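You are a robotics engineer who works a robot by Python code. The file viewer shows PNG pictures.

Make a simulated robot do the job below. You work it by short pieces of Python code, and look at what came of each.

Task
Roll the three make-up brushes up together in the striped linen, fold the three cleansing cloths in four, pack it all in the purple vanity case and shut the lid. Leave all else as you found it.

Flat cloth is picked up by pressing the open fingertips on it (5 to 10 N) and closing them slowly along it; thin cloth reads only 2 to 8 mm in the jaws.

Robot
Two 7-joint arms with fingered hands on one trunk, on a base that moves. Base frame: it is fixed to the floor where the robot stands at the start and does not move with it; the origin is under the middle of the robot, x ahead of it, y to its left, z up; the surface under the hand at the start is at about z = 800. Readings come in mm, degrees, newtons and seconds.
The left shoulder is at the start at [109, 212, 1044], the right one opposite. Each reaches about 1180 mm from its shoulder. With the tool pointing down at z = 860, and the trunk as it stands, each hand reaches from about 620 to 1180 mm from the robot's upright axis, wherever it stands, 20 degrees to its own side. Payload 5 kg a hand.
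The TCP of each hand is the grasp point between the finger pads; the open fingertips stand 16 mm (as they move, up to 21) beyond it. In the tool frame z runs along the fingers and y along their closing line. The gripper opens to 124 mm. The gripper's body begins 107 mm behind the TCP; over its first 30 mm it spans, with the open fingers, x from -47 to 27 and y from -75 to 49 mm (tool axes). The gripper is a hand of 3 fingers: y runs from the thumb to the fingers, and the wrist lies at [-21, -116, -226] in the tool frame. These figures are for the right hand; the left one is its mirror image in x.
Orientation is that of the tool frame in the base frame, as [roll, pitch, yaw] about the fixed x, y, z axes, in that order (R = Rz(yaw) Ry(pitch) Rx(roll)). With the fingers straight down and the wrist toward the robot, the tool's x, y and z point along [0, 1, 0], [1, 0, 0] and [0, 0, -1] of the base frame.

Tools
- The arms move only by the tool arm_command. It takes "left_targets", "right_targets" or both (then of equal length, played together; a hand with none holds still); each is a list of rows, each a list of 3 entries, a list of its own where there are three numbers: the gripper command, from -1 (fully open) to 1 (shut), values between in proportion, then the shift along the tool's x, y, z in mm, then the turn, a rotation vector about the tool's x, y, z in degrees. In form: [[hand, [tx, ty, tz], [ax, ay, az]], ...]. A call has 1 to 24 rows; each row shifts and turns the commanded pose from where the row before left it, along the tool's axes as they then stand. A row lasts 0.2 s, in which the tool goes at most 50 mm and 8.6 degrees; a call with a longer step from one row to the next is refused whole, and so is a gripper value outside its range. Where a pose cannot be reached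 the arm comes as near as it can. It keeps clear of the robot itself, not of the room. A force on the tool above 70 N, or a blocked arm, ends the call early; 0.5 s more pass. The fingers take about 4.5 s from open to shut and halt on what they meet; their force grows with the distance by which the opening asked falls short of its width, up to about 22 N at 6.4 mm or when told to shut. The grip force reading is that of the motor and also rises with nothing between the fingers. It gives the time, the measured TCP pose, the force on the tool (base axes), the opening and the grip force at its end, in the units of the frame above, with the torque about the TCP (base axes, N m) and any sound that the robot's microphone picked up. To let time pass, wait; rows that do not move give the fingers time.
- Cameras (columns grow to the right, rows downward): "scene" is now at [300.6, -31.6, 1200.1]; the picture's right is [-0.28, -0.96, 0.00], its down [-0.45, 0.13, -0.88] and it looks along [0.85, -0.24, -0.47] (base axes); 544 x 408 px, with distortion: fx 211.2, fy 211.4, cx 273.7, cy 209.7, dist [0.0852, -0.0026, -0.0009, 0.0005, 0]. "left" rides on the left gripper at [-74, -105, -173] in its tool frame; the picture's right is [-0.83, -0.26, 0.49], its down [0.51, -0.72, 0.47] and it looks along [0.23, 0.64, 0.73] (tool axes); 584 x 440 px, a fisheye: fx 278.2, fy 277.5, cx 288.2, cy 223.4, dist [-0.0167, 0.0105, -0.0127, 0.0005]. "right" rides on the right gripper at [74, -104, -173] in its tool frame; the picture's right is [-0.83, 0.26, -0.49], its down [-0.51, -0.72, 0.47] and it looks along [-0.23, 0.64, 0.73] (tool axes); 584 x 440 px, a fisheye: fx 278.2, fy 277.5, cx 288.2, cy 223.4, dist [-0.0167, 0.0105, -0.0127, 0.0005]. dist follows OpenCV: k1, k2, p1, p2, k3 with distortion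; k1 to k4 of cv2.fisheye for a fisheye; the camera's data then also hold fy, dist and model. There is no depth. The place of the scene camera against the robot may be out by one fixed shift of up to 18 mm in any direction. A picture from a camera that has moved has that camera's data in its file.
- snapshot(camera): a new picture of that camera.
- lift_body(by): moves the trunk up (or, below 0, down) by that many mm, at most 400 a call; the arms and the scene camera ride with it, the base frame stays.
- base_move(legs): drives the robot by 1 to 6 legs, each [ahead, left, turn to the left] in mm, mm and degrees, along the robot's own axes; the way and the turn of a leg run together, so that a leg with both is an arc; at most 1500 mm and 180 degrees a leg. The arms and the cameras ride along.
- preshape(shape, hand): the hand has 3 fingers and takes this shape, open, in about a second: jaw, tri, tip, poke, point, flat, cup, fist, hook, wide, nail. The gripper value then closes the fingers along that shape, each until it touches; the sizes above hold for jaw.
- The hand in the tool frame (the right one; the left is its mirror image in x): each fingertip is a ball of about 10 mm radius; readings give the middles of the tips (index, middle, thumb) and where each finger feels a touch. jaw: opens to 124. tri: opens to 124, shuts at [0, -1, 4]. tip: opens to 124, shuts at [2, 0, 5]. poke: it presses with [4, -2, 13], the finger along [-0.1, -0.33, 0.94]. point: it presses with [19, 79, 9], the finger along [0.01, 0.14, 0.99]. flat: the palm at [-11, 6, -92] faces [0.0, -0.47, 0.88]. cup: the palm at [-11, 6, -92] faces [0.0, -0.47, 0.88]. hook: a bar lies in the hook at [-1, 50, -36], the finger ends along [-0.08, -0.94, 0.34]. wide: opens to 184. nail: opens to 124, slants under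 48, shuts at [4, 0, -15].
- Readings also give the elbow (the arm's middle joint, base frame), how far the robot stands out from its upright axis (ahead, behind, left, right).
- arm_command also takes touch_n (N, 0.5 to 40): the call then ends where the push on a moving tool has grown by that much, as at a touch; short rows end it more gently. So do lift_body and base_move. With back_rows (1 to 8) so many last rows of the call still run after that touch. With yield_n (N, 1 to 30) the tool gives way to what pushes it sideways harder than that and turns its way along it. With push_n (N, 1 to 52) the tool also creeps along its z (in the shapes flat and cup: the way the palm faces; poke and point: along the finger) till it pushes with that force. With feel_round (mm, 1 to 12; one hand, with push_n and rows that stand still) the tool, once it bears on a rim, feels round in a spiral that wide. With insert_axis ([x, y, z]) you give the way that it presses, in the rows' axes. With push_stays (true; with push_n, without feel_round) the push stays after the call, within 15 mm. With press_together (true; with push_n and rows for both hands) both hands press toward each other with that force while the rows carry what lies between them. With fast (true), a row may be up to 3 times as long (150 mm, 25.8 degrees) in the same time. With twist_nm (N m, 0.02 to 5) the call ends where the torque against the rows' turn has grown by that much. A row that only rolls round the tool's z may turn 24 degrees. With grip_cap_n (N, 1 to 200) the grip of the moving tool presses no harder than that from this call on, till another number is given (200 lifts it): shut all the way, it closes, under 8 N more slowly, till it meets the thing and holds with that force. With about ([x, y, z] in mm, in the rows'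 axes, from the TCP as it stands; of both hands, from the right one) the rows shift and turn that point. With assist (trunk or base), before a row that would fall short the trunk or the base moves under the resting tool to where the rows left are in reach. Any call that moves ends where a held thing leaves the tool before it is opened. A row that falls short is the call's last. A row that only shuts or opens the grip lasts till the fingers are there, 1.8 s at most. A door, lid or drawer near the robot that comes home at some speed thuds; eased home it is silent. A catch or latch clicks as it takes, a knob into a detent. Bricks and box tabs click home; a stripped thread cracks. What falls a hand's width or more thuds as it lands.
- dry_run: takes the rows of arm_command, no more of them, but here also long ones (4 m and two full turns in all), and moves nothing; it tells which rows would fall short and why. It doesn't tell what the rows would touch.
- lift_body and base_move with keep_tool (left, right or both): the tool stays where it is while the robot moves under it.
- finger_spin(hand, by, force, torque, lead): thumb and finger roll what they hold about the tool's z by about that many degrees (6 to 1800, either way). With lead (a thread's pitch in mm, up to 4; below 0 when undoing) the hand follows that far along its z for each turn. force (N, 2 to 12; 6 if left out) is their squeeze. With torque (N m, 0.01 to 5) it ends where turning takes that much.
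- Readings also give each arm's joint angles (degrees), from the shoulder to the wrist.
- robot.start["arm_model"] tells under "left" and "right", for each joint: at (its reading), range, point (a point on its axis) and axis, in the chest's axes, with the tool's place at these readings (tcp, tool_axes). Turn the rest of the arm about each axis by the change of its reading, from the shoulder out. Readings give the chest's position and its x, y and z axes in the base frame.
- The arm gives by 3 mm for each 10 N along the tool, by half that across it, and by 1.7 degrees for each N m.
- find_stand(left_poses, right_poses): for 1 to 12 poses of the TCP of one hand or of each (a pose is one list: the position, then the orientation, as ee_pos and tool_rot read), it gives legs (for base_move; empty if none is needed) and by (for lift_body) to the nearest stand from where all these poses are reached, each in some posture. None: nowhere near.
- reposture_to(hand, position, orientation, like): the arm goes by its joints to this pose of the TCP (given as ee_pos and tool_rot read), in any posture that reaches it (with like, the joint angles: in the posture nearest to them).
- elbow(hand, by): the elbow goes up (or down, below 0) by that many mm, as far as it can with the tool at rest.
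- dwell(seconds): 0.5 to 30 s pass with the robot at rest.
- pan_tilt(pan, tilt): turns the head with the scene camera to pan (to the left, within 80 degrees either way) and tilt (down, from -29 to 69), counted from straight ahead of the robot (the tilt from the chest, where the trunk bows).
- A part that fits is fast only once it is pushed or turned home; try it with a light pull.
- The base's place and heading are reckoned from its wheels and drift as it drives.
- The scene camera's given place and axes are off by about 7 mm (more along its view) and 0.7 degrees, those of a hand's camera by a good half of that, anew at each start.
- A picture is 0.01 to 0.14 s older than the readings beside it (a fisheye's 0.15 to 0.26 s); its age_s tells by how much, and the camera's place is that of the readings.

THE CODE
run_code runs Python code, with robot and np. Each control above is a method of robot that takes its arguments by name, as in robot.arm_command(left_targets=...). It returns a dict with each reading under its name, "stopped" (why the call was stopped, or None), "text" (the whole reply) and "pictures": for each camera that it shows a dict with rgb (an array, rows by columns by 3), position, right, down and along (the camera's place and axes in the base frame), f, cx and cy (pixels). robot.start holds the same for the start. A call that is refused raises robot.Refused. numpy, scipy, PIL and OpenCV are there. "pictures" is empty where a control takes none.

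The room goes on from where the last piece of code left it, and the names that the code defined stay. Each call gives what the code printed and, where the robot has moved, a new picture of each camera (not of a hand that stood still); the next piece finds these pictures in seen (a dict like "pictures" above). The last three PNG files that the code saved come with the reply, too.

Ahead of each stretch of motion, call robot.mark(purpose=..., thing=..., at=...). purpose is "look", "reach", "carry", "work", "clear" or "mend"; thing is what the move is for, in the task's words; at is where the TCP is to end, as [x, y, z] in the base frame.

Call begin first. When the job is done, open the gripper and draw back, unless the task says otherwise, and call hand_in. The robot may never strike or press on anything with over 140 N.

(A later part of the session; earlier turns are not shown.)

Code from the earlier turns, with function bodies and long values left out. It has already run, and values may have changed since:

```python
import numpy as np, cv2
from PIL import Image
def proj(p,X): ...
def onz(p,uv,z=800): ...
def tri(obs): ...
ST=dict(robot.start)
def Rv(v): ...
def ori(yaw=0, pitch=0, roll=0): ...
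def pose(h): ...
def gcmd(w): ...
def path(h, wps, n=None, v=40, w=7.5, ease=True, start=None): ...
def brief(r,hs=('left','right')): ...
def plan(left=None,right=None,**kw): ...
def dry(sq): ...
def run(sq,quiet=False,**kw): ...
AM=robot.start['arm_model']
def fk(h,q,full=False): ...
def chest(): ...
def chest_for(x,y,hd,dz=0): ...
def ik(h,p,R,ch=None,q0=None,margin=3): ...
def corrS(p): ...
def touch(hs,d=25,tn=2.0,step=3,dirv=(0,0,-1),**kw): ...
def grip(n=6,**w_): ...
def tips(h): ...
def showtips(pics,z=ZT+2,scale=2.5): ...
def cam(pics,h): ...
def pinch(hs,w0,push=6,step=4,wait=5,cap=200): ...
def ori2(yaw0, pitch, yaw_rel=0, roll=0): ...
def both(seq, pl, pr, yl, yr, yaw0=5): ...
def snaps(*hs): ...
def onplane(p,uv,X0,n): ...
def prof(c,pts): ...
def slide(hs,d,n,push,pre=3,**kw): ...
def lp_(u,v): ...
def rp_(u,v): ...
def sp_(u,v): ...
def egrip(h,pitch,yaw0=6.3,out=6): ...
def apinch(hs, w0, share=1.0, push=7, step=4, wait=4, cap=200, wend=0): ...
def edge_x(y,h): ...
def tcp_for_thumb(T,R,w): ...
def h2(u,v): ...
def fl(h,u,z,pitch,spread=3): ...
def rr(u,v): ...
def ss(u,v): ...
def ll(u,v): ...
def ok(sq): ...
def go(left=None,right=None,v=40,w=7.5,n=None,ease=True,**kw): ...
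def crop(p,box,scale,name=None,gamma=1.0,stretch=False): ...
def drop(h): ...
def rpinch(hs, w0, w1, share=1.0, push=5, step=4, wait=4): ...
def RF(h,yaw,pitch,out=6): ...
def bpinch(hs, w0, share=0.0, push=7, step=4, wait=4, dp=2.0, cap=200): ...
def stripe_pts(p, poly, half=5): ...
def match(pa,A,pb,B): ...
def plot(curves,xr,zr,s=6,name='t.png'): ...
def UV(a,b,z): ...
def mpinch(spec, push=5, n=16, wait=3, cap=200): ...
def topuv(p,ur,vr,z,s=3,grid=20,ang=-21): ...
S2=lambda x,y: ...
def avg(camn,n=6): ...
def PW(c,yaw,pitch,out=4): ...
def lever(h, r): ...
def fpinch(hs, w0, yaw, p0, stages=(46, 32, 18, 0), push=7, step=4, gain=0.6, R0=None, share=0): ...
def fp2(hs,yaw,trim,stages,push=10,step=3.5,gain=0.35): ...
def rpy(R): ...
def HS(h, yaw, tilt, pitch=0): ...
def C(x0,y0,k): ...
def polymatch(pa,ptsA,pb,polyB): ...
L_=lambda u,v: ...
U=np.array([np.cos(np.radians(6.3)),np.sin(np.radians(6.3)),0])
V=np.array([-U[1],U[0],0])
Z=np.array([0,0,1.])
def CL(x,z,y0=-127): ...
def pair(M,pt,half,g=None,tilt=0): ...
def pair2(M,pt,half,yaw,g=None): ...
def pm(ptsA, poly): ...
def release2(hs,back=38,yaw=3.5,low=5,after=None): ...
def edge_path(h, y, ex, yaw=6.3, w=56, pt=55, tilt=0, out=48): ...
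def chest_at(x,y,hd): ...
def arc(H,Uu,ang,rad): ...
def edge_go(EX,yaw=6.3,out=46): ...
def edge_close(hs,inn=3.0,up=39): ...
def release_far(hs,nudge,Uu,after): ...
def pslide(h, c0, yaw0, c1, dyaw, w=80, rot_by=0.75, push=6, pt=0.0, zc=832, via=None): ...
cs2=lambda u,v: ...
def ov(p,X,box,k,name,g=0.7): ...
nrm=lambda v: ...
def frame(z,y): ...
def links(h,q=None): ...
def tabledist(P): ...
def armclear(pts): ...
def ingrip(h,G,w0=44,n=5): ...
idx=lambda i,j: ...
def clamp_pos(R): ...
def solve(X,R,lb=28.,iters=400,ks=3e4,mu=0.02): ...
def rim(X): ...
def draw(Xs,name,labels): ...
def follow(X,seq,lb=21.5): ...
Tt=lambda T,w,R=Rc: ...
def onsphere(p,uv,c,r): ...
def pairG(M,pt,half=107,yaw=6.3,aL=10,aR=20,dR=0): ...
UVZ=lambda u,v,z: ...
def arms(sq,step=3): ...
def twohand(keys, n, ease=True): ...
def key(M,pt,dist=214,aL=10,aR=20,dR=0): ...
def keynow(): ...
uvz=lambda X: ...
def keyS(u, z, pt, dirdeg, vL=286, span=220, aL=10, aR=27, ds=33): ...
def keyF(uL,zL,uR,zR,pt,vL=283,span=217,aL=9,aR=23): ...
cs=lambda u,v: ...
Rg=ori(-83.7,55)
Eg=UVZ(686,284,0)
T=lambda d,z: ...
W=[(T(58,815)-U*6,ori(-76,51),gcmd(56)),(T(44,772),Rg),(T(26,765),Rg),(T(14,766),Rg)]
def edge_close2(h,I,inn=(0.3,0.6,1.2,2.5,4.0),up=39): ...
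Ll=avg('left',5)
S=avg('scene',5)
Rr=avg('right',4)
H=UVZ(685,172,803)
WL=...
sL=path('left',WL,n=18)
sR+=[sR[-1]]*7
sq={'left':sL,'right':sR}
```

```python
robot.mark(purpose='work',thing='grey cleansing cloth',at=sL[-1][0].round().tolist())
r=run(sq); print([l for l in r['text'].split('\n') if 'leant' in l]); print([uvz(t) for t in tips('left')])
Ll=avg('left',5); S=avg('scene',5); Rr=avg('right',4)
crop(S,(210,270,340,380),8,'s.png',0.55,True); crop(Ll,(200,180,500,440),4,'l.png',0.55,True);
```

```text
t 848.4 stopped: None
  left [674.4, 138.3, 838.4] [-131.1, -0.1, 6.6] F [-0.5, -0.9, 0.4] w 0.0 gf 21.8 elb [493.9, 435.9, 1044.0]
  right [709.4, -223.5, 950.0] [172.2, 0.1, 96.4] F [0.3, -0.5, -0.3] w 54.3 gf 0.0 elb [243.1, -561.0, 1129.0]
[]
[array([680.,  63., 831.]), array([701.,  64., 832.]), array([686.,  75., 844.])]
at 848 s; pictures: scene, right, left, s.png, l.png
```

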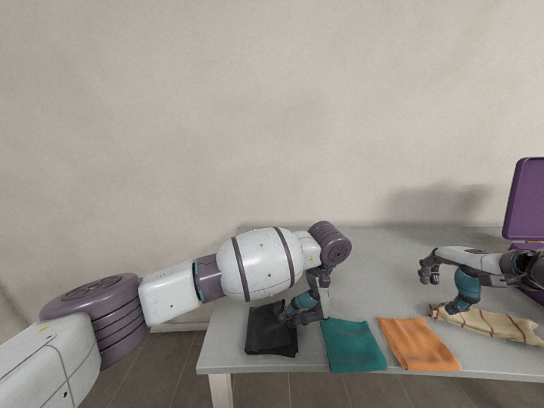

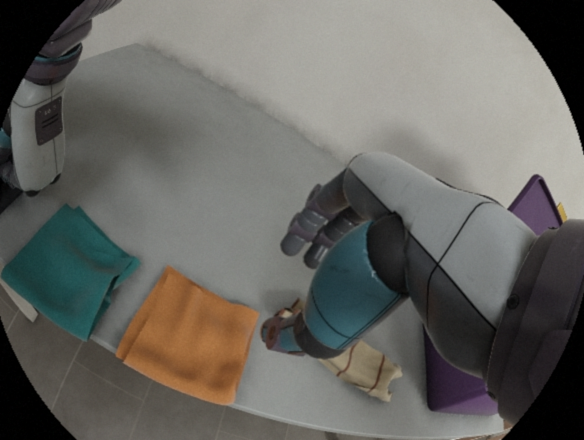

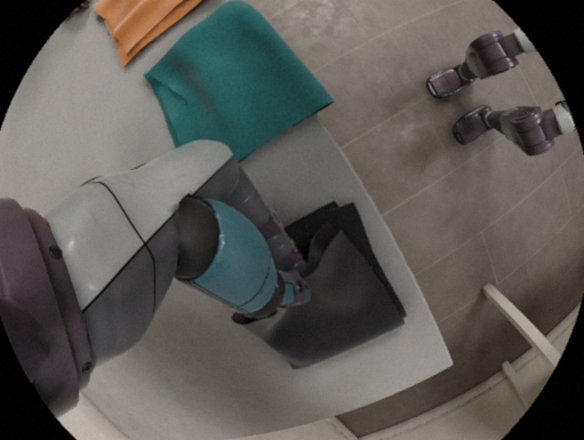

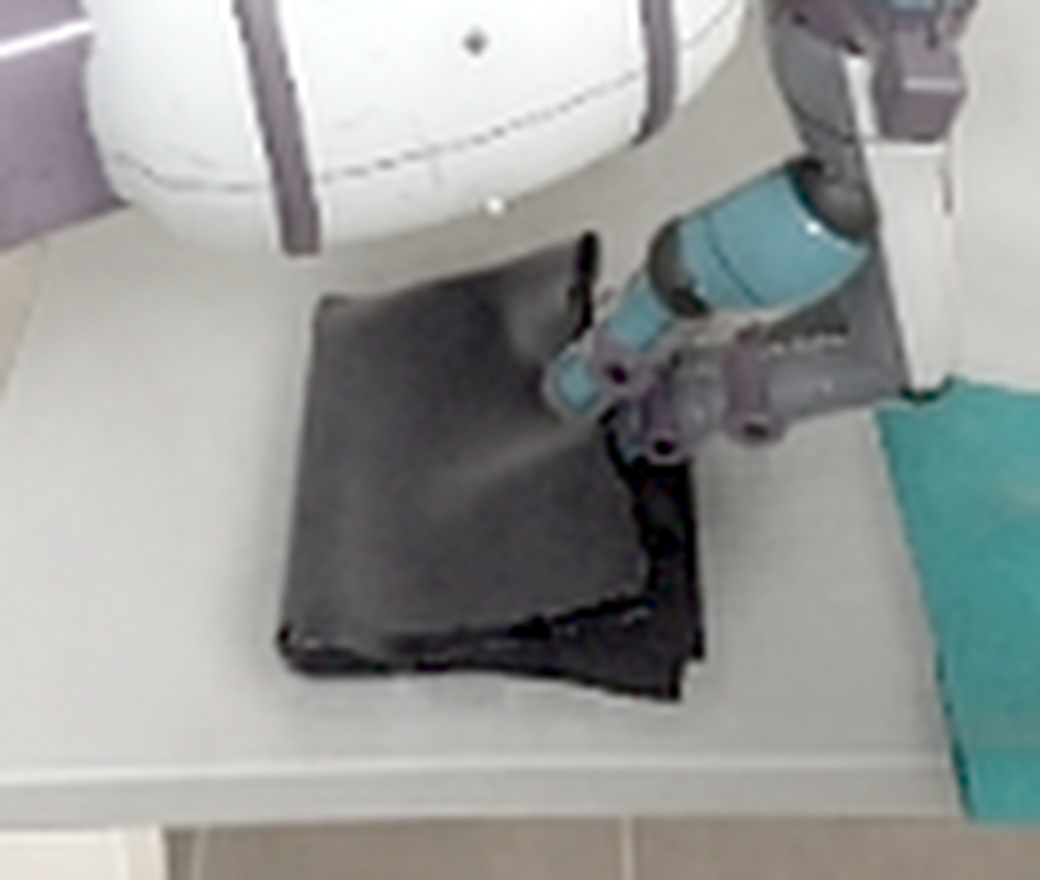

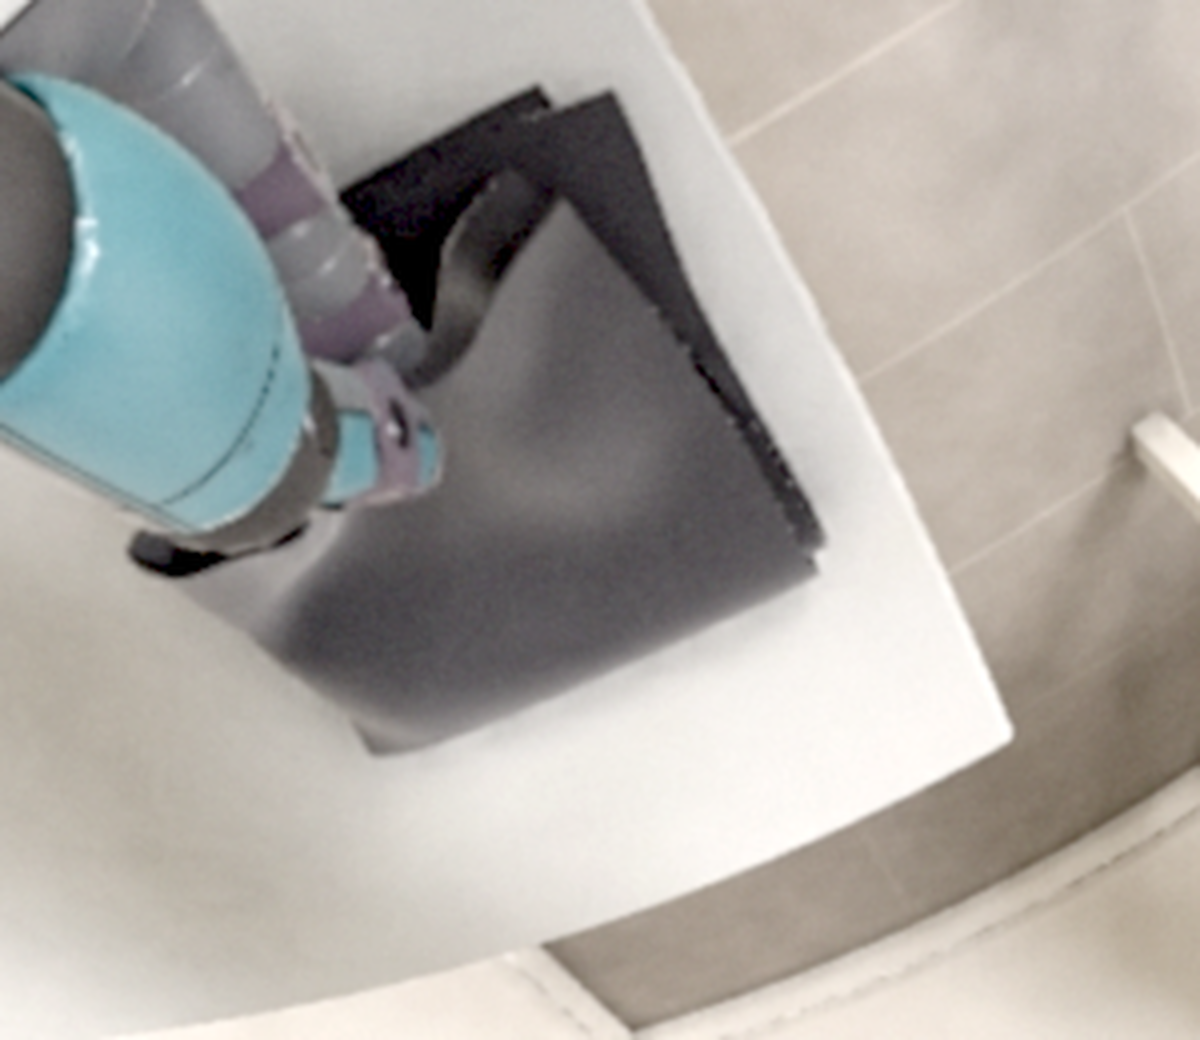

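```python
cs=lambda u,v:C(210,270,8)(u-22,v); cl=C(200,180,4)
print('bottom',[uvz(onz(Ll,cl(*a),799)[0]) for a in [(540,87),(613,90),(340,195)]],[uvz(onz(S,cs(*a),799)[0]) for a in [(703,657),(680,700)]])
for a,b in [((565,198),(645,592)),((505,168),(655,605)),((820,572),(278,635)),((370,755),(318,298)),((128,550),(590,232))]:
    X,e=tri([(Ll,cl(*a)),(S,cs(*b))]); print(uvz(X),e)
print('table corner',uvz(onz(Ll,cl(1013,737),796.5)[0]))
```

```text
bottom [array([625.,  38., 799.]), array([612.,  47., 799.]), array([674.,  36., 799.])] [array([631.,  42., 799.]), array([619.,  50., 799.])]
[632.  58. 825.] [2.9, 2.9]
[642.  52. 804.] [4.1, 4.1]
[625. 172. 816.] [3.4, 3.4]
[758. 177. 801.] [3.4, 3.4]
[744.  72. 848.] [3.9, 3.9]
table corner [594. 283. 796.]
at 848 s; pictures: none, as the robot has not moved
```

```python
p_,R_=pose('left'); p1=p_-V*11-U*3
s=[(p_+(p1-p_)*f,R_,1.0) for f in (0.5,1.0)]
s+=[(p1-R_[:,1]*k,R_,gcmd(x)) for k,x in ((2,14),(6,20),(10,26),(13,30),(14,30))]
p2=s[-1][0]
s+=[(p2-V*36*f+Z*3*f,R_@Rv([4*f,0,0]),gcmd(34)) for f in (0.2,0.55,0.85,1.0)]
print(uvz(s[-1][0]),rpy(s[-1][1]))
s+=path('left',[(p2-V*40+Z*38,ori(-83.7,-34),gcmd(48)),(UVZ(686,80,885),ori(-83.7,0),gcmd(58))],start=s[-1][:2],n=9)
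sq={'left':s}; arms(sq,4)
robot.mark(purpose='clear',thing='grey cleansing cloth',at=s[-1][0].round().tolist())
if ok(sq): r=run(sq)
Ll=avg('left',5); S=avg('scene',5)
crop(S,(210,270,340,380),8,'s.png',0.55,True); crop(Ll,(200,180,500,440),4,'l.png',0.55,True);
```

```text
[682.  26. 852.] [-127.09999999999998, -0.1000000000000065, 6.599999999999997]
3  left err 0.0 elb [ 496.  430. 1045.] tab 228
7  left err 0.0 elb [ 498.  426. 1049.] tab 233
11  left err 0.0 elb [ 506.  399. 1055.] tab 246
15  left err 0.0 elb [ 463.  490. 1018.] tab 253
19  left err 0.0 elb [387. 571. 968.] tab 249
-1  left err 0.0 elb [387. 571. 968.] tab 249
t 852.9 stopped: None
  left [673.2, 155.3, 884.7] [179.8, 0.2, 6.3] F [-0.2, -0.4, 0.3] w 57.1 gf 0.1 elb [396.0, 598.9, 1019.0]
at 853 s; pictures: scene, left, s.png, l.png
```

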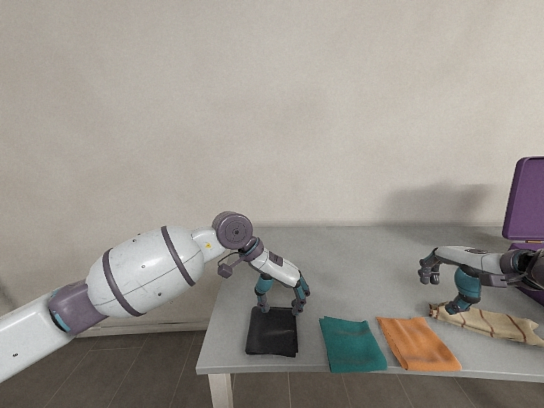

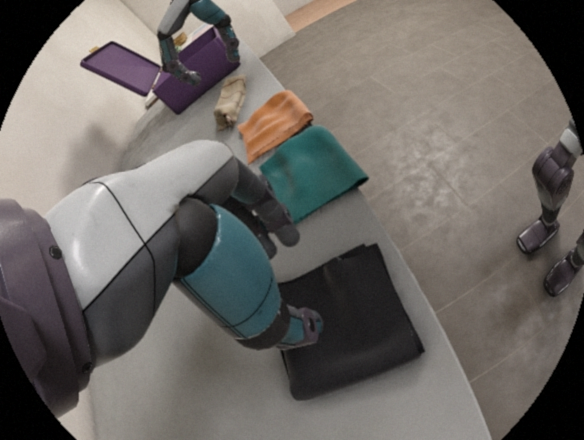

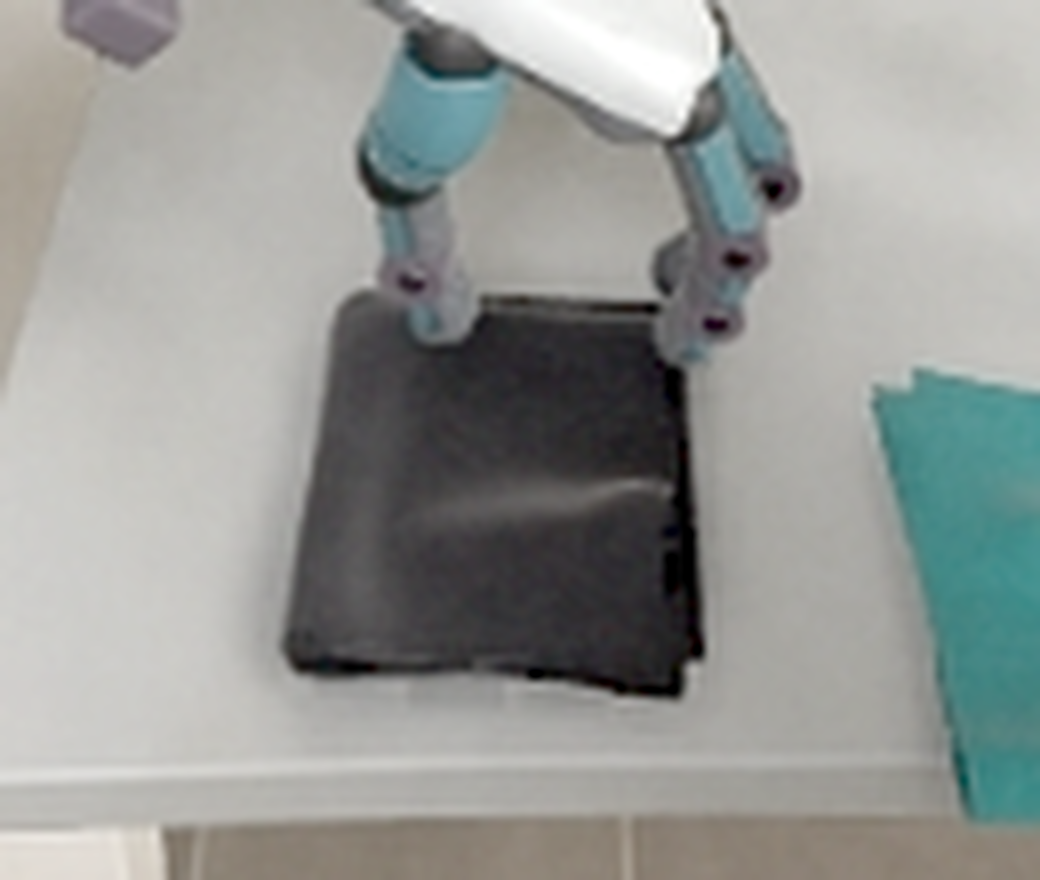

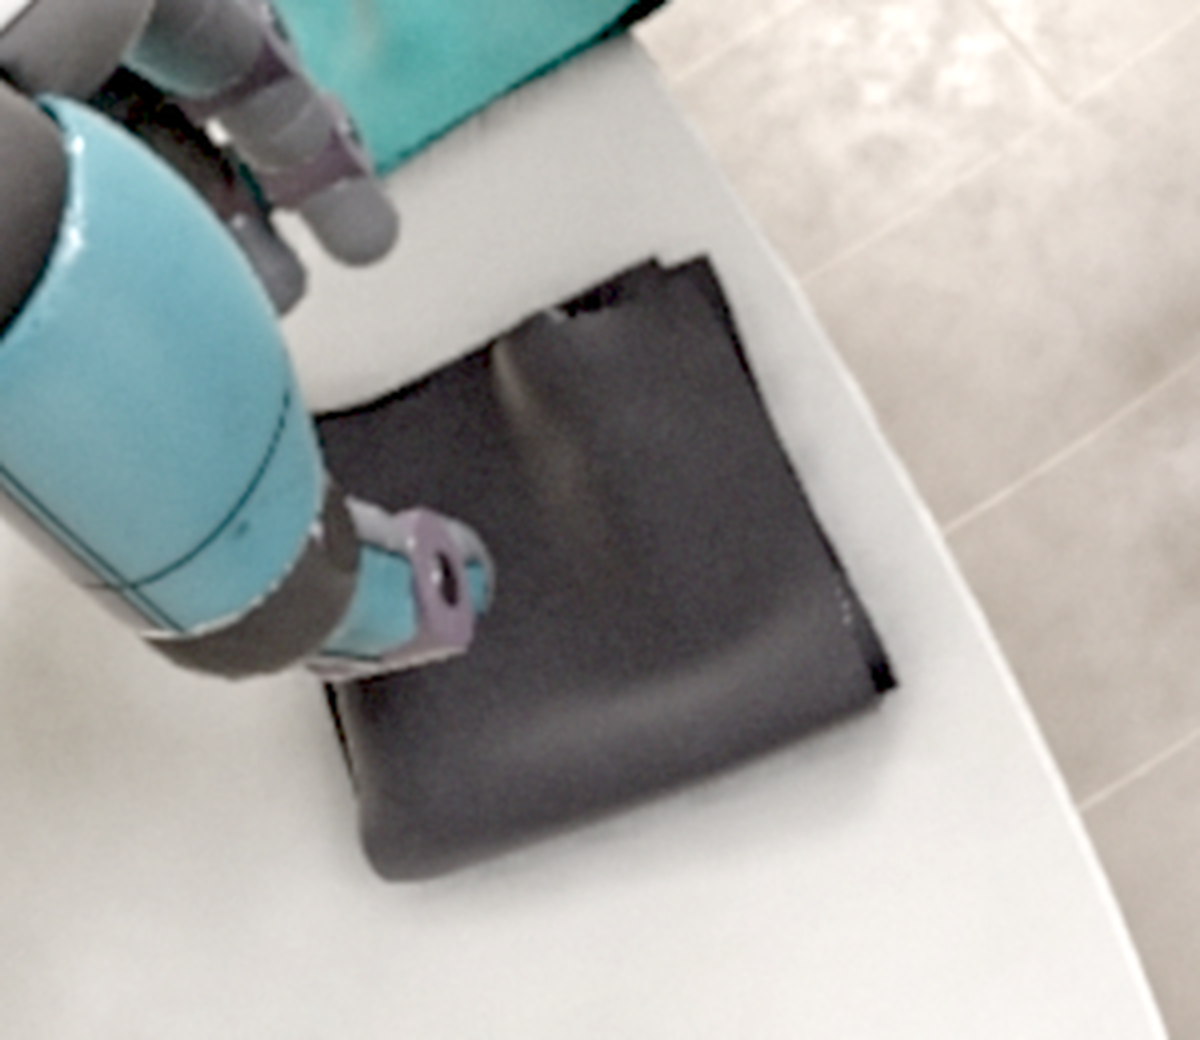

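```python
def topuv(p,ur,vr,z=800,s=2.0,grid=50,name=None,gamma=0.7):
    us=np.arange(ur[1],ur[0],-1/s); vs=np.arange(vr[1],vr[0],-1/s); Vg,Ug=np.meshgrid(vs,us)
    X=Ug.reshape(-1,1)*U+Vg.reshape(-1,1)*V+Z*z; uv=proj(p,X).astype(np.float32)
    im=cv2.remap(p['rgb'],uv[:,0].reshape(Ug.shape),uv[:,1].reshape(Ug.shape),cv2.INTER_CUBIC)
    im=np.ascontiguousarray(((im/255.)**gamma*255).astype(np.uint8)); o=im.copy()
    for x in range(int(np.ceil(ur[0]/grid)*grid),ur[1],grid):
        r_=int(round((ur[1]-x)*s)); cv2.line(o,(0,r_),(im.shape[1],r_),(255,255,0),1)
        for m in (im,o): cv2.putText(m,str(x),(2,r_-2),0,0.45,(255,0,0),1)
    for y in range(int(np.ceil(vr[0]/grid)*grid),vr[1],grid):
        c=int(round((vr[1]-y)*s)); cv2.line(o,(c,0),(c,im.shape[0]),(255,255,0),1)
        for m in (im,o): cv2.putText(m,str(y),(c+2,12),0,0.45,(255,0,0),1)
    im=cv2.addWeighted(im,0.7,o,0.3,0)
    if name: Image.fromarray(im).save(name)
    return im
Rr=avg('right',6)
topuv(Rr,(560,800),(-620,60),z=803,s=2,name='r.png'); topuv(Ll,(560,800),(-300,220),z=803,s=2.4,name='l.png'); topuv(S,(560,800),(-420,220),z=803,s=2,name='s.png');
```

```text
at 853 s; pictures: r.png, l.png, s.png
```

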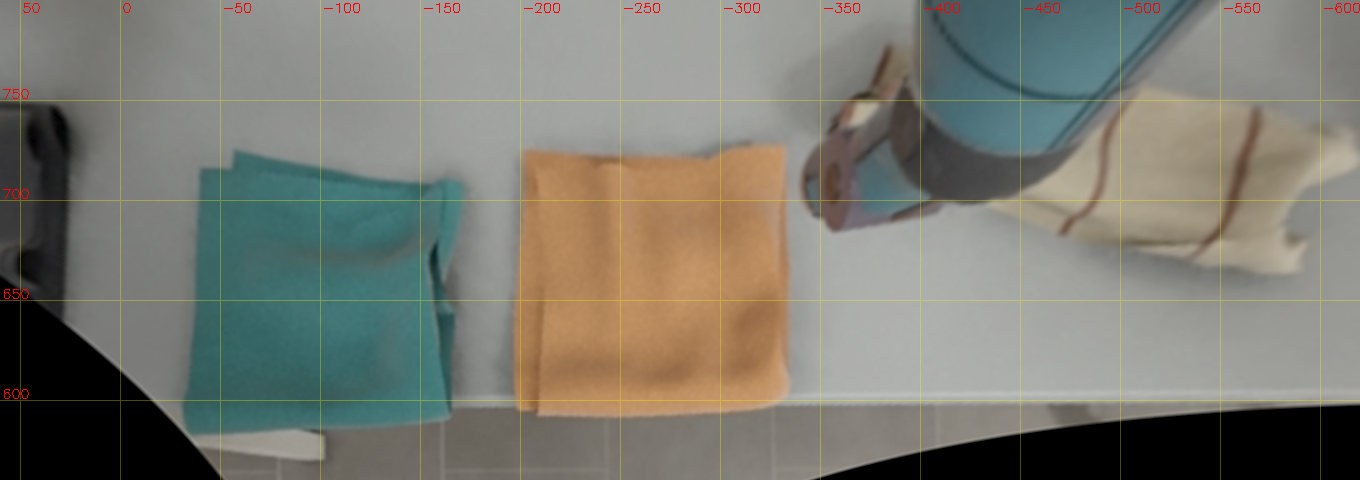

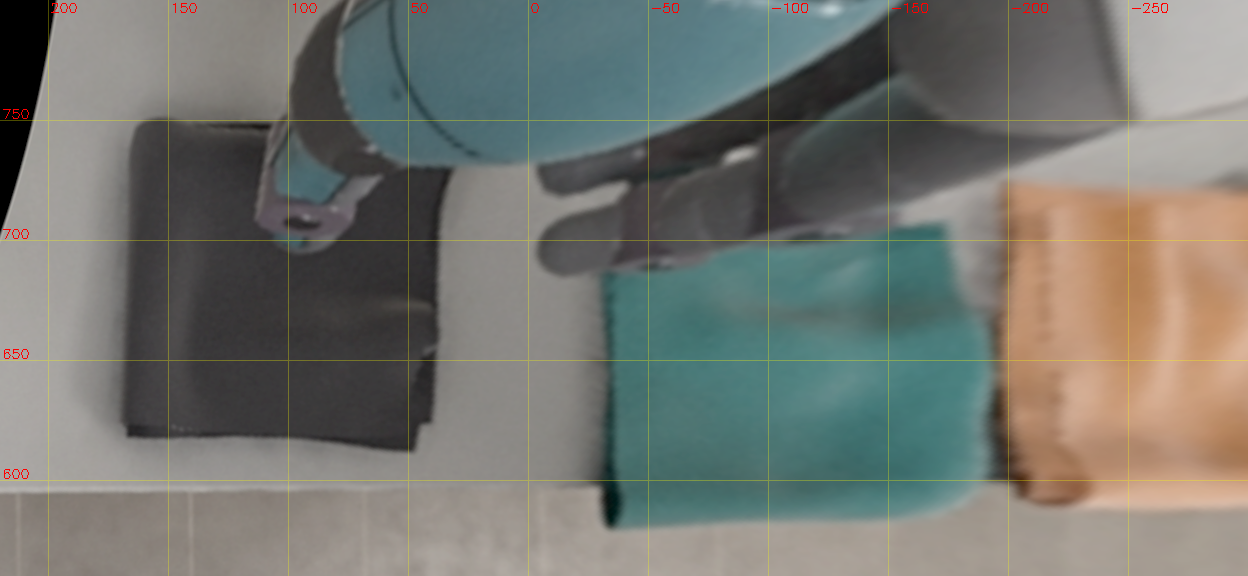

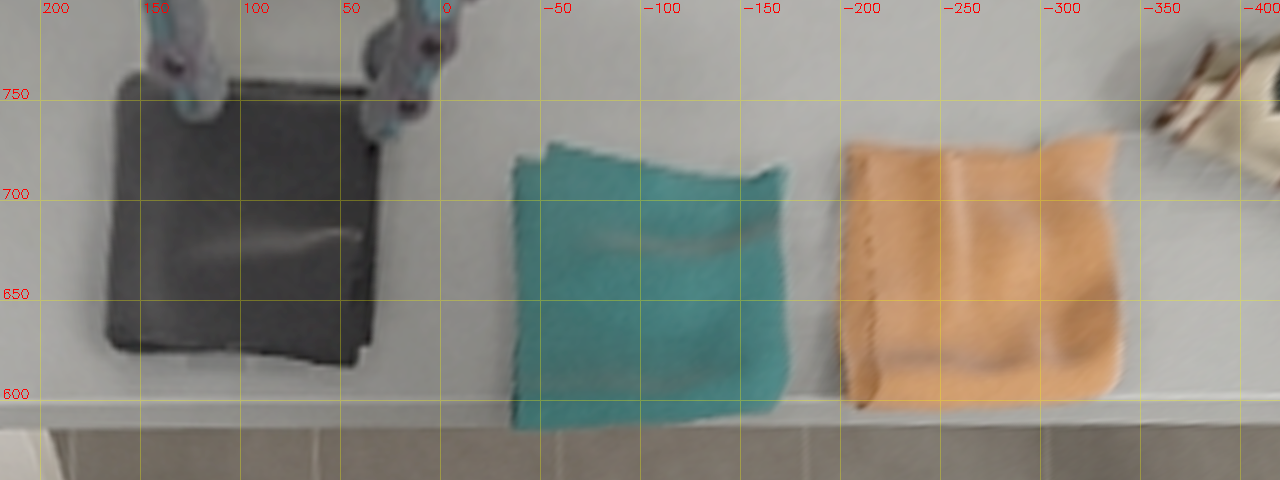

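```python
cL=UVZ(684,90,0); cR=UVZ(668,-264,0)
robot.mark(purpose='reach',thing='folded cleansing cloths',at=(cL+Z*818).round().tolist())
r=go(left=[(cL+Z*862,ori(-83.7,0),gcmd(58)),(cL+Z*832,ori(-83.7,-0.3))],right=[(cR+Z*880,ori(6.3,1),gcmd(58)),(cR+Z*832,ori(6.3,-0.3))],quiet=True,v=30)
pl,Rl=pose('left'); pr,RR=pose('right')
r=run({'left':[(pl-Z*k,Rl,gcmd(58)) for k in (3,6,8,8,8,8)],'right':[(pr-Z*k,RR,gcmd(58)) for k in (3,6,8,8,8,8)]},push_n=6)
print(lever('left',r),lever('right',r))
pl,Rl=pose('left'); pr,RR=pose('right'); n=22
sm=lambda f:(lambda x:x*x*(3-2*x)*0.4+x*0.6)(min(max(f,0),1.))
dL=UVZ(648,105,0)-cL; dR=-U*22
sq={'left':[(pl+dL*sm(i/n),ori(-83.7+97*sm(i/n/0.85),-0.3),gcmd(58+12*i/n)) for i in range(1,n+1)],
    'right':[(pr+dR*sm((i-8)/(n-8)),RR,gcmd(58+10*i/n)) for i in range(1,n+1)]}
robot.mark(purpose='work',thing='folded cleansing cloths',at=sq['left'][-1][0].round().tolist())
if ok(sq): r=run(sq,push_n=6); print(lever('left',r),lever('right',r))
Ll=avg('left',4); S=avg('scene',4); Rr=avg('right',4)
topuv(Rr,(540,800),(-420,-100),z=803,s=2.4,name='r.png'); topuv(Ll,(540,800),(-100,260),z=803,s=2.4,name='l.png'); topuv(S,(540,800),(-420,220),z=803,s=2,name='s.png');
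```

```text
t 856.3 stopped: None
  left [669.7, 164.7, 815.4] [-179.8, -0.2, 6.3] F [-0.2, -0.3, 4.5] w 57.6 gf 0.1 elb [377.0, 603.0, 994.1]
  right [692.7, -188.7, 815.3] [179.9, -0.1, 96.4] F [-0.8, -0.5, 5.9] w 57.5 gf 0.0 elb [266.8, -535.9, 1061.1]
(13.6, 31.3, 3.3) (40.0, 15.3, 4.5)
left hand would fall short: row 12, 13, 14, 15, 16, 17, 18 (row 12: joint 5, 7 at its end (1 is at the shoulder); short by 2.0 mm and 6.0 degrees; another posture of the arm reaches the last pose; with assist the robot looks for a place from which the rows are in reach)
left fingertips at the last pose, as now bent (base frame): [[671.0, 177.0, 808.0], [667.0, 200.0, 808.0], [593.0, 167.0, 809.0]]
right fingertips at the last pose, as now bent (base frame): [[708.0, -179.0, 807.0], [711.0, -202.0, 807.0], [631.0, -196.0, 809.0]]
at 856 s; pictures: scene, right, left, r.png, l.png, s.png
```

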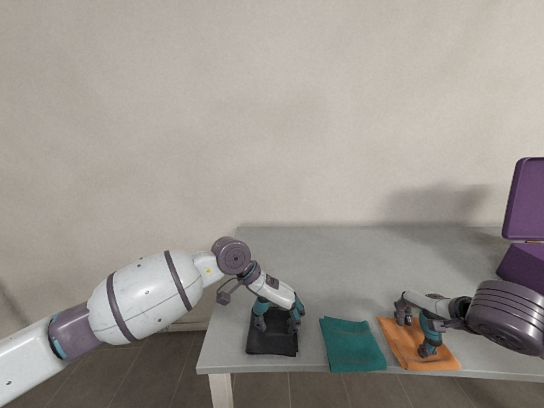

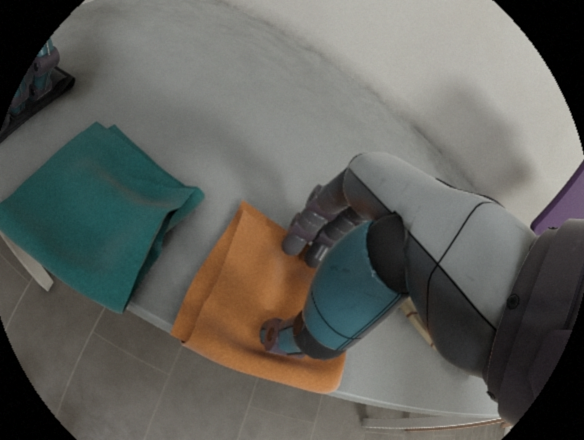

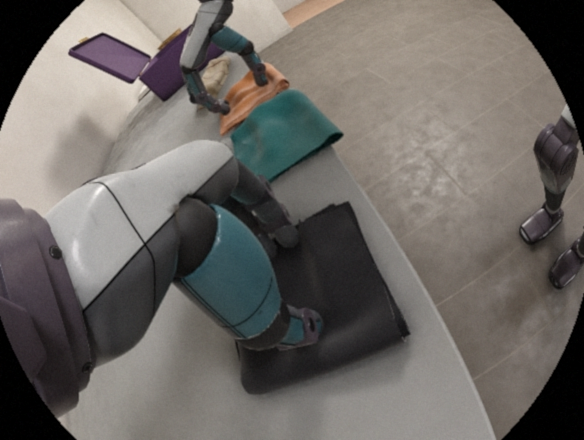

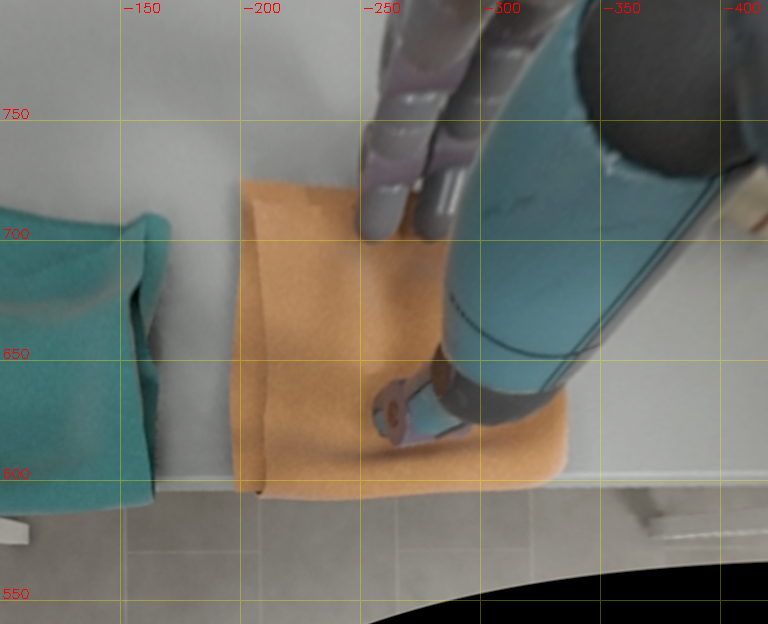

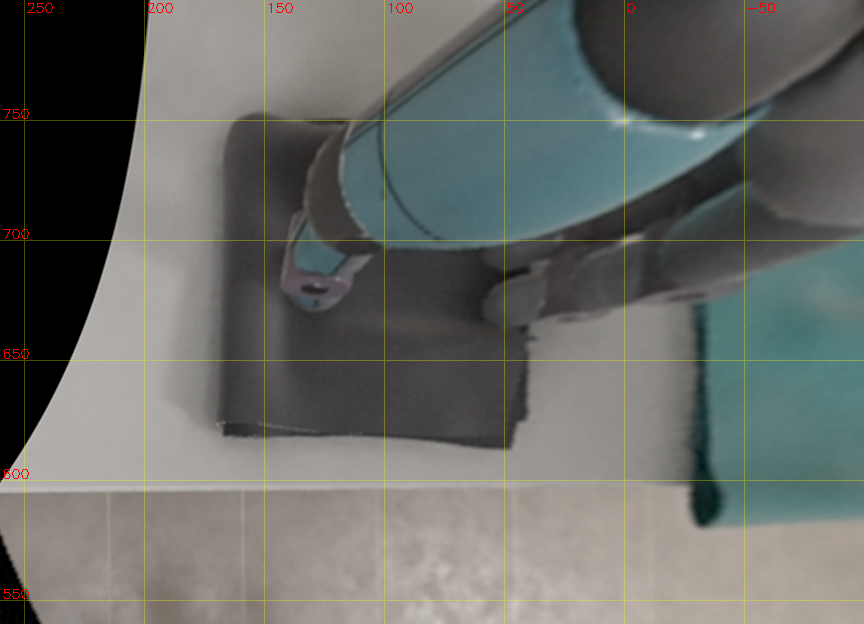

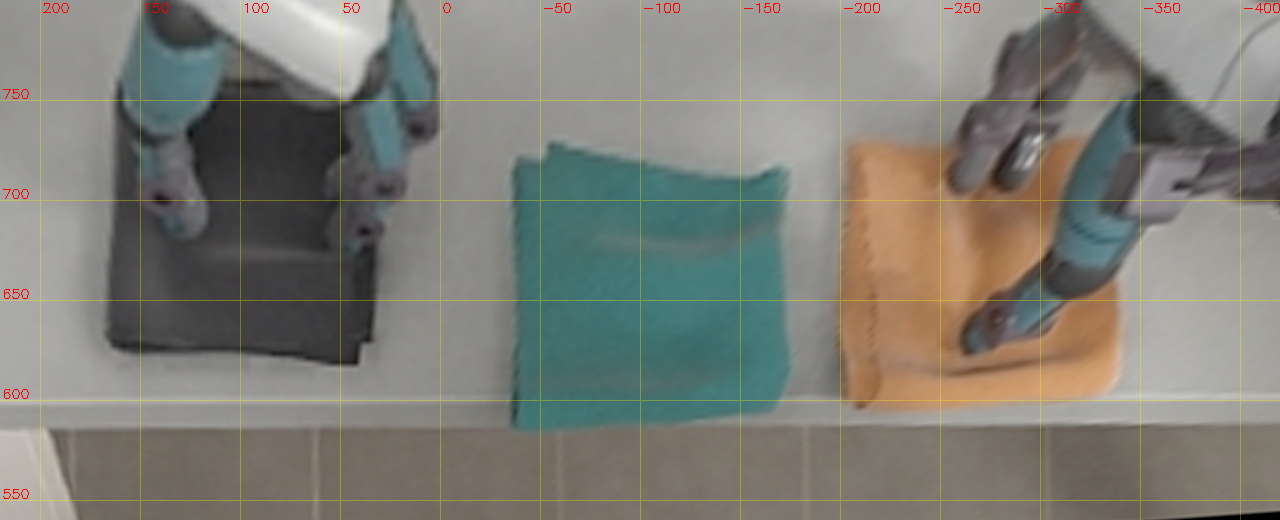

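```python
print(ST['left_joint angles'],ST['right_joint angles'],AM['left']['range'])
q=None
for i in range(0,22,3):
    q,e,ea,pts=ik('left',*sq['left'][i][:2],q0=q); print(i,q.round(),round(e+ea,1),pts[3].round())
```

```text
[86.6, 36.0, -65.2, 100.9, -95.0, 67.2, 144.7] [61.4, 70.5, -44.7, 120.9, 42.5, -62.8, 50.0] [[-66.0, 170.0], [-23.0, 147.0], [-147.0, 147.0], [2.0, 144.0], [-164.0, 164.0], [-115.0, 115.0], [-172.0, 172.0]]
0 [ 86.  37. -65. 102. -97.  66. 149.] 0.0 [373. 606. 993.]
3 [  84.   38.  -64.  107. -108.   63.  166.] 0.0 [357. 617. 985.]
6 [  58.   19.  -29.  113. -136.   89.  169.] 0.0 [283. 476. 813.]
9 [  48.    2.  -17.  118. -161.   98.  169.] 0.7 [237. 337. 759.]
12 [  43.   -3.   -9.  120. -161.   96.  169.] 25.1 [207. 298. 748.]
15 [  38.   -8.   -2.  122. -161.   92.  169.] 45.5 [172. 254. 741.]
18 [  34.  -13.    2.  125. -161.   87.  169.] 58.5 [141. 215. 742.]
21 [  34.  -13.    2.  125. -161.   87.  169.] 58.4 [138. 214. 741.]
at 856 s; pictures: none, as the robot has not moved
```

```python
pl,Rl=pose('left'); pr,RR=pose('right'); n=14
dL=V*148; dR=-U*22
sq={'left':[(pl+dL*sm(i/n),Rl,gcmd(58+12*i/n)) for i in range(1,n+1)],
    'right':[(pr+dR*sm((i-3)/(n-3)),RR@Rv([-1.0*min(1,i/3),0,0]).T,gcmd(58+10*i/n)) for i in range(1,n+1)]}
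print(rpy(sq['right'][-1][1]), (sq['right'][-1][1][:,1]).round(3))
arms(sq,7); print(ok(sq))
```

```text
[-179.1, -0.1000000000000065, 96.39999999999999] [ 1.   0.1 -0. ]
6  left err 0.0 elb [ 338.  647. 1005.] tab 200 right err 0.0 elb [ 265. -538. 1064.] tab 202 gap 428.0
13  left err 0.0 elb [ 300.  683. 1018.] tab 204 right err 0.0 elb [ 255. -544. 1073.] tab 204 gap 503.0
-1  left err 0.0 elb [ 300.  683. 1018.] tab 204 right err 0.0 elb [ 255. -544. 1073.] tab 204 gap 503.0
True
at 856 s; pictures: scene
```

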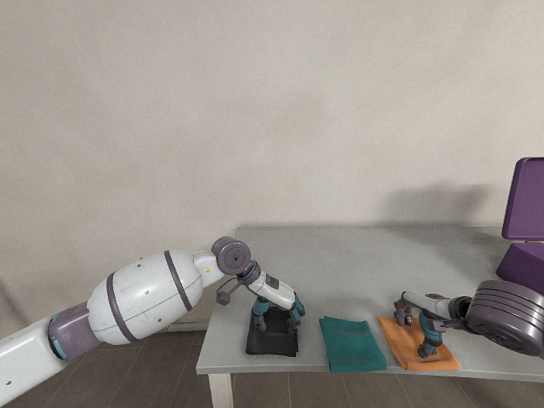

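```python
sq['right']=[(pr+dR*sm((i-3)/(n-3)),ori(6.3,min(1.4,0.5*i)),gcmd(58+10*i/n)) for i in range(1,n+1)]
sq['left']=[(pl+dL*sm(i/n),ori(-83.7,0.2),gcmd(58+12*i/n)) for i in range(1,n+1)]
robot.mark(purpose='work',thing='folded cleansing cloths',at=sq['left'][-1][0].round().tolist())
r=run(sq,push_n=6); print(lever('left',r),lever('right',r)); print([uvz(t) for t in tips('left')],[uvz(t) for t in tips('right')])
Ll=avg('left',4); S=avg('scene',4); Rr=avg('right',4)
topuv(Rr,(540,800),(-420,-100),z=803,s=2.4,name='r.png'); topuv(Ll,(540,800),(60,400),z=803,s=2.4,name='l.png'); topuv(S,(540,800),(-400,380),z=803,s=1.7,name='s.png');
```

```text
t 859.7 stopped: None
  left [653.4, 310.2, 814.8] [179.5, -0.1, 6.2] F [0.1, -1.7, 5.3] w 68.2 gf 0.0 elb [299.0, 681.9, 1014.1]
  right [670.8, -191.2, 814.6] [178.6, -0.1, 96.4] F [-0.9, -0.2, 6.3] w 66.8 gf 10.8 elb [250.1, -547.0, 1075.1]
(28.9, 13.7, 5.3) (-4.3, 2.6, 6.3)
[array([676., 195., 810.]), array([698., 192., 811.]), array([684., 280., 810.])] [array([ 688., -254.,  810.]), array([ 689., -279.,  811.]), array([ 602., -264.,  809.])]
at 860 s; pictures: scene, right, left, r.png, l.png, s.png
```

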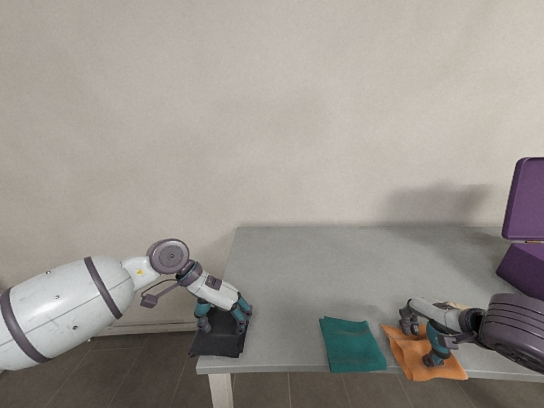

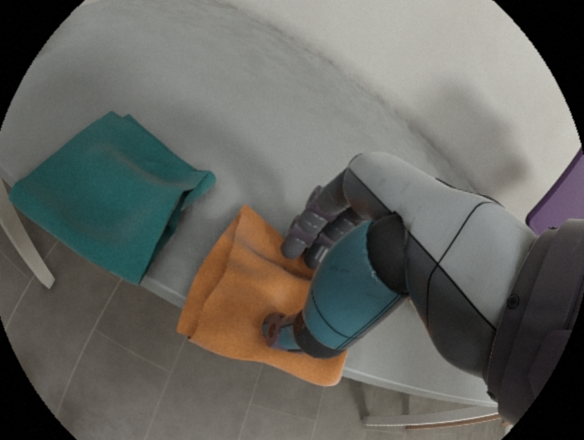

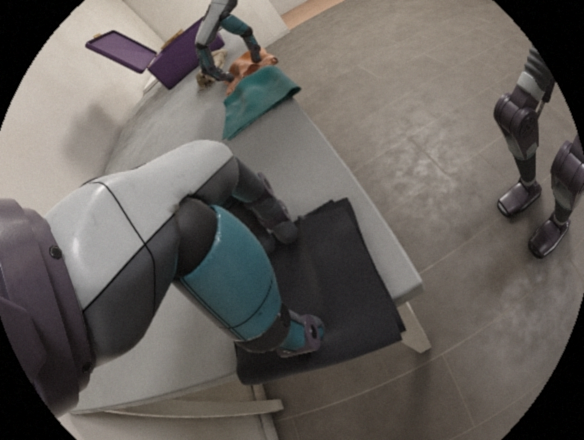

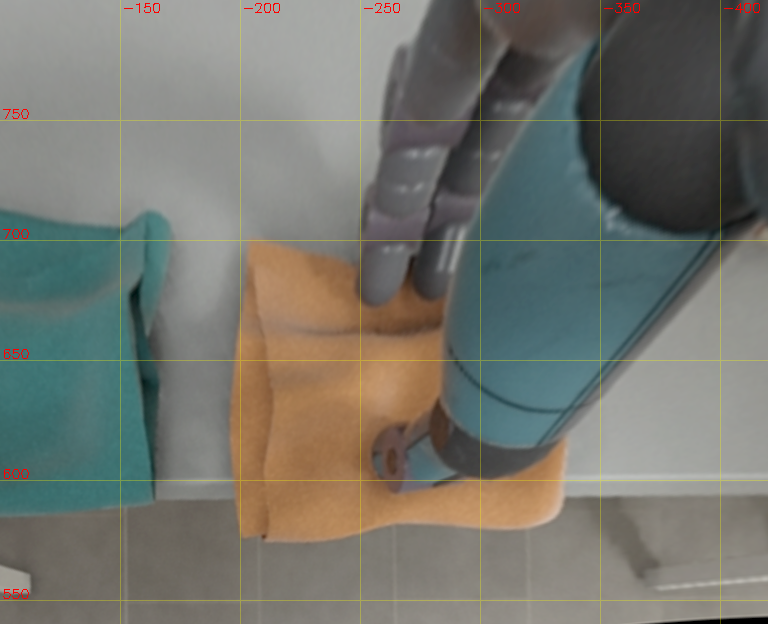

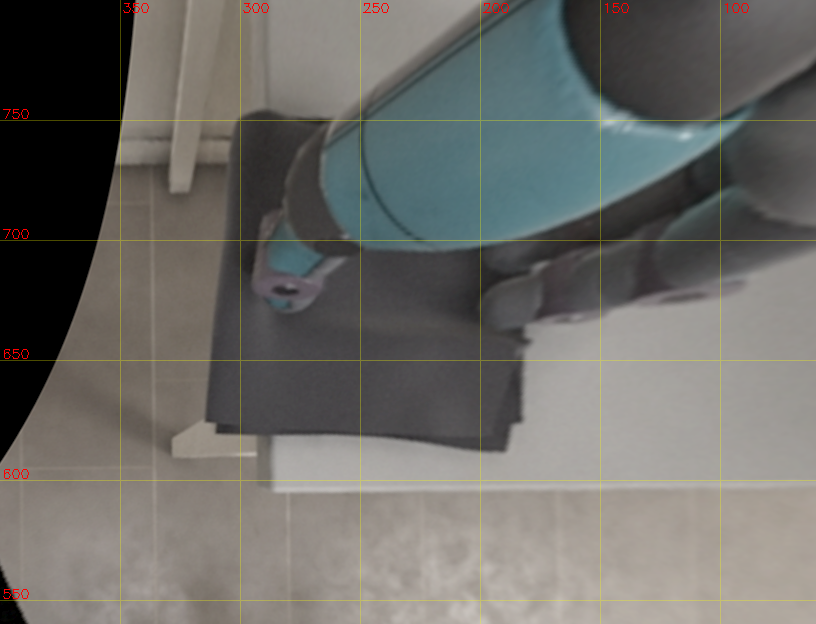

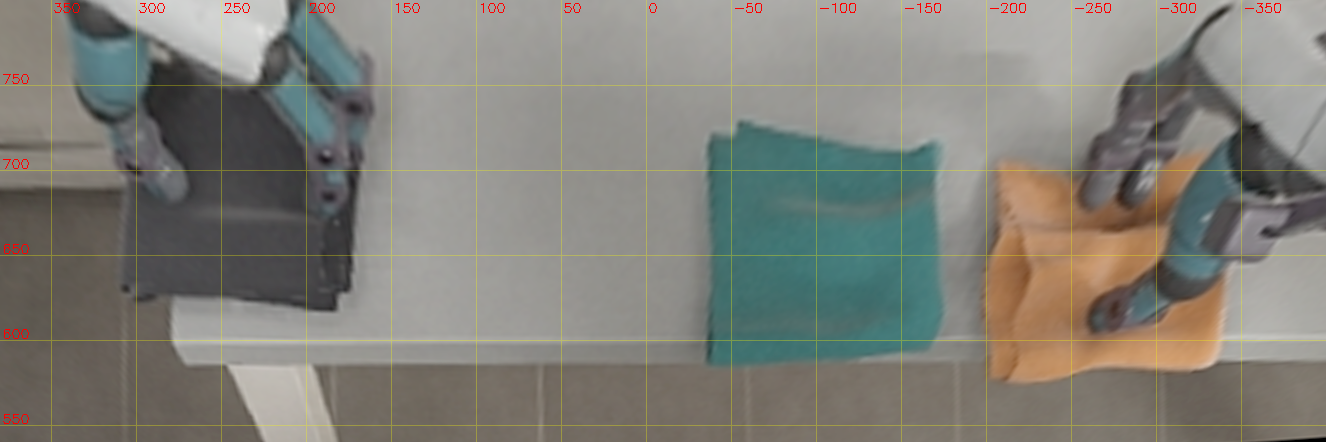

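```python
def edge_wps(h,E,I,yaw,w=56,d_in=14):
    # E: point on the table's face under the spine; I: inward direction
    p_,R_=pose(h); Rg=ori(yaw,55); T=lambda d,z:tcp_for_thumb(E-I*d+Z*z,Rg,w)
    return [(p_+Z*24-I*2,ori(yaw,4),gcmd(w+4)),((p_+T(54,800))/2-I*14+Z*48,ori(yaw,29),gcmd(w)),(T(54,820),ori(yaw,50)),(T(44,770),Rg),(T(26,764),Rg),(T(d_in,765),Rg)]
sq=plan(left=edge_wps('left',UVZ(685,284,0),-V,-83.7),right=edge_wps('right',UVZ(599,-266,0),U,6.3),v=27,w=7.5)
arms(sq,4); print(len(sq['left']),ok(sq))
```

```text
3  left err 0.0 elb [239. 707. 999.] tab 252 right err 0.0 elb [ 192. -579. 1169.] tab 251 gap 547.0
7  left err 0.0 elb [199. 676. 924.] tab 254 right err 0.0 elb [ 178. -580. 1152.] tab 252 gap 597.0
11  left err 0.0 elb [206. 640. 886.] tab 197 right err 0.0 elb [ 188. -563. 1074.] tab 195 gap 551.0
-1  left err 0.0 elb [206. 640. 886.] tab 197 right err 0.0 elb [ 188. -563. 1074.] tab 195 gap 551.0
12 True
at 860 s; pictures: scene
```

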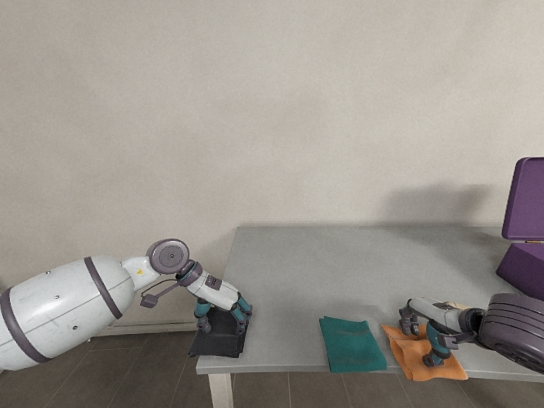

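```python
def edge_wps(h,E,I,yaw,w=62,d_in=14,zt=772):
    p_,R_=pose(h); Rg=ori(yaw,55); T=lambda d,z:tcp_for_thumb(E-I*d+Z*z,Rg,w)
    return [(p_+Z*26-I*2,ori(yaw,3),gcmd(w+4)),((p_+T(54,800))/2-I*14+Z*50,ori(yaw,29),gcmd(w)),(T(56,822),ori(yaw,50)),(T(46,zt+5),Rg),(T(27,zt-1),Rg),(T(d_in,zt),Rg)]
sq=plan(left=edge_wps('left',UVZ(685,284,0),-V,-83.7),right=edge_wps('right',UVZ(599,-266,0),U,6.3),n=16)
robot.mark(purpose='reach',thing='folded cleansing cloths',at=sq['left'][-1][0].round().tolist())
r=run(sq); print([l for l in r['text'].split('\n') if 'leant' in l]); print([uvz(t) for t in tips('left')],[uvz(t) for t in tips('right')])
Ll=avg('left',4); S=avg('scene',4); Rr=avg('right',4)
crop(Ll,(220,200,460,400),4,'l.png',0.6,True); crop(Rr,(130,200,370,400),4,'r.png',0.7,True); crop(S,(150,280,500,400),3,'s.png',0.7,True);
```

```text
t 861.4 stopped: stopped in row 3 (left hand): the held thing left the tool; the commanded pose is now the measured one
  left [653.5, 320.5, 850.6] [171.8, 0.0, 6.4] F [-0.2, 0.2, 0.2] w 60.3 gf 0.1 elb [279.0, 696.0, 1018.0]
  right [662.4, -193.0, 849.8] [171.9, 0.2, 96.3] F [0.3, 0.3, -0.3] w 61.2 gf 0.0 elb [229.1, -561.0, 1105.9]
[]
[array([676., 206., 852.]), array([700., 207., 851.]), array([685., 288., 842.])] [array([ 677., -256.,  850.]), array([ 679., -281.,  851.]), array([ 596., -265.,  840.])]
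at 861 s; pictures: scene, right, left, l.png, r.png, s.png
```

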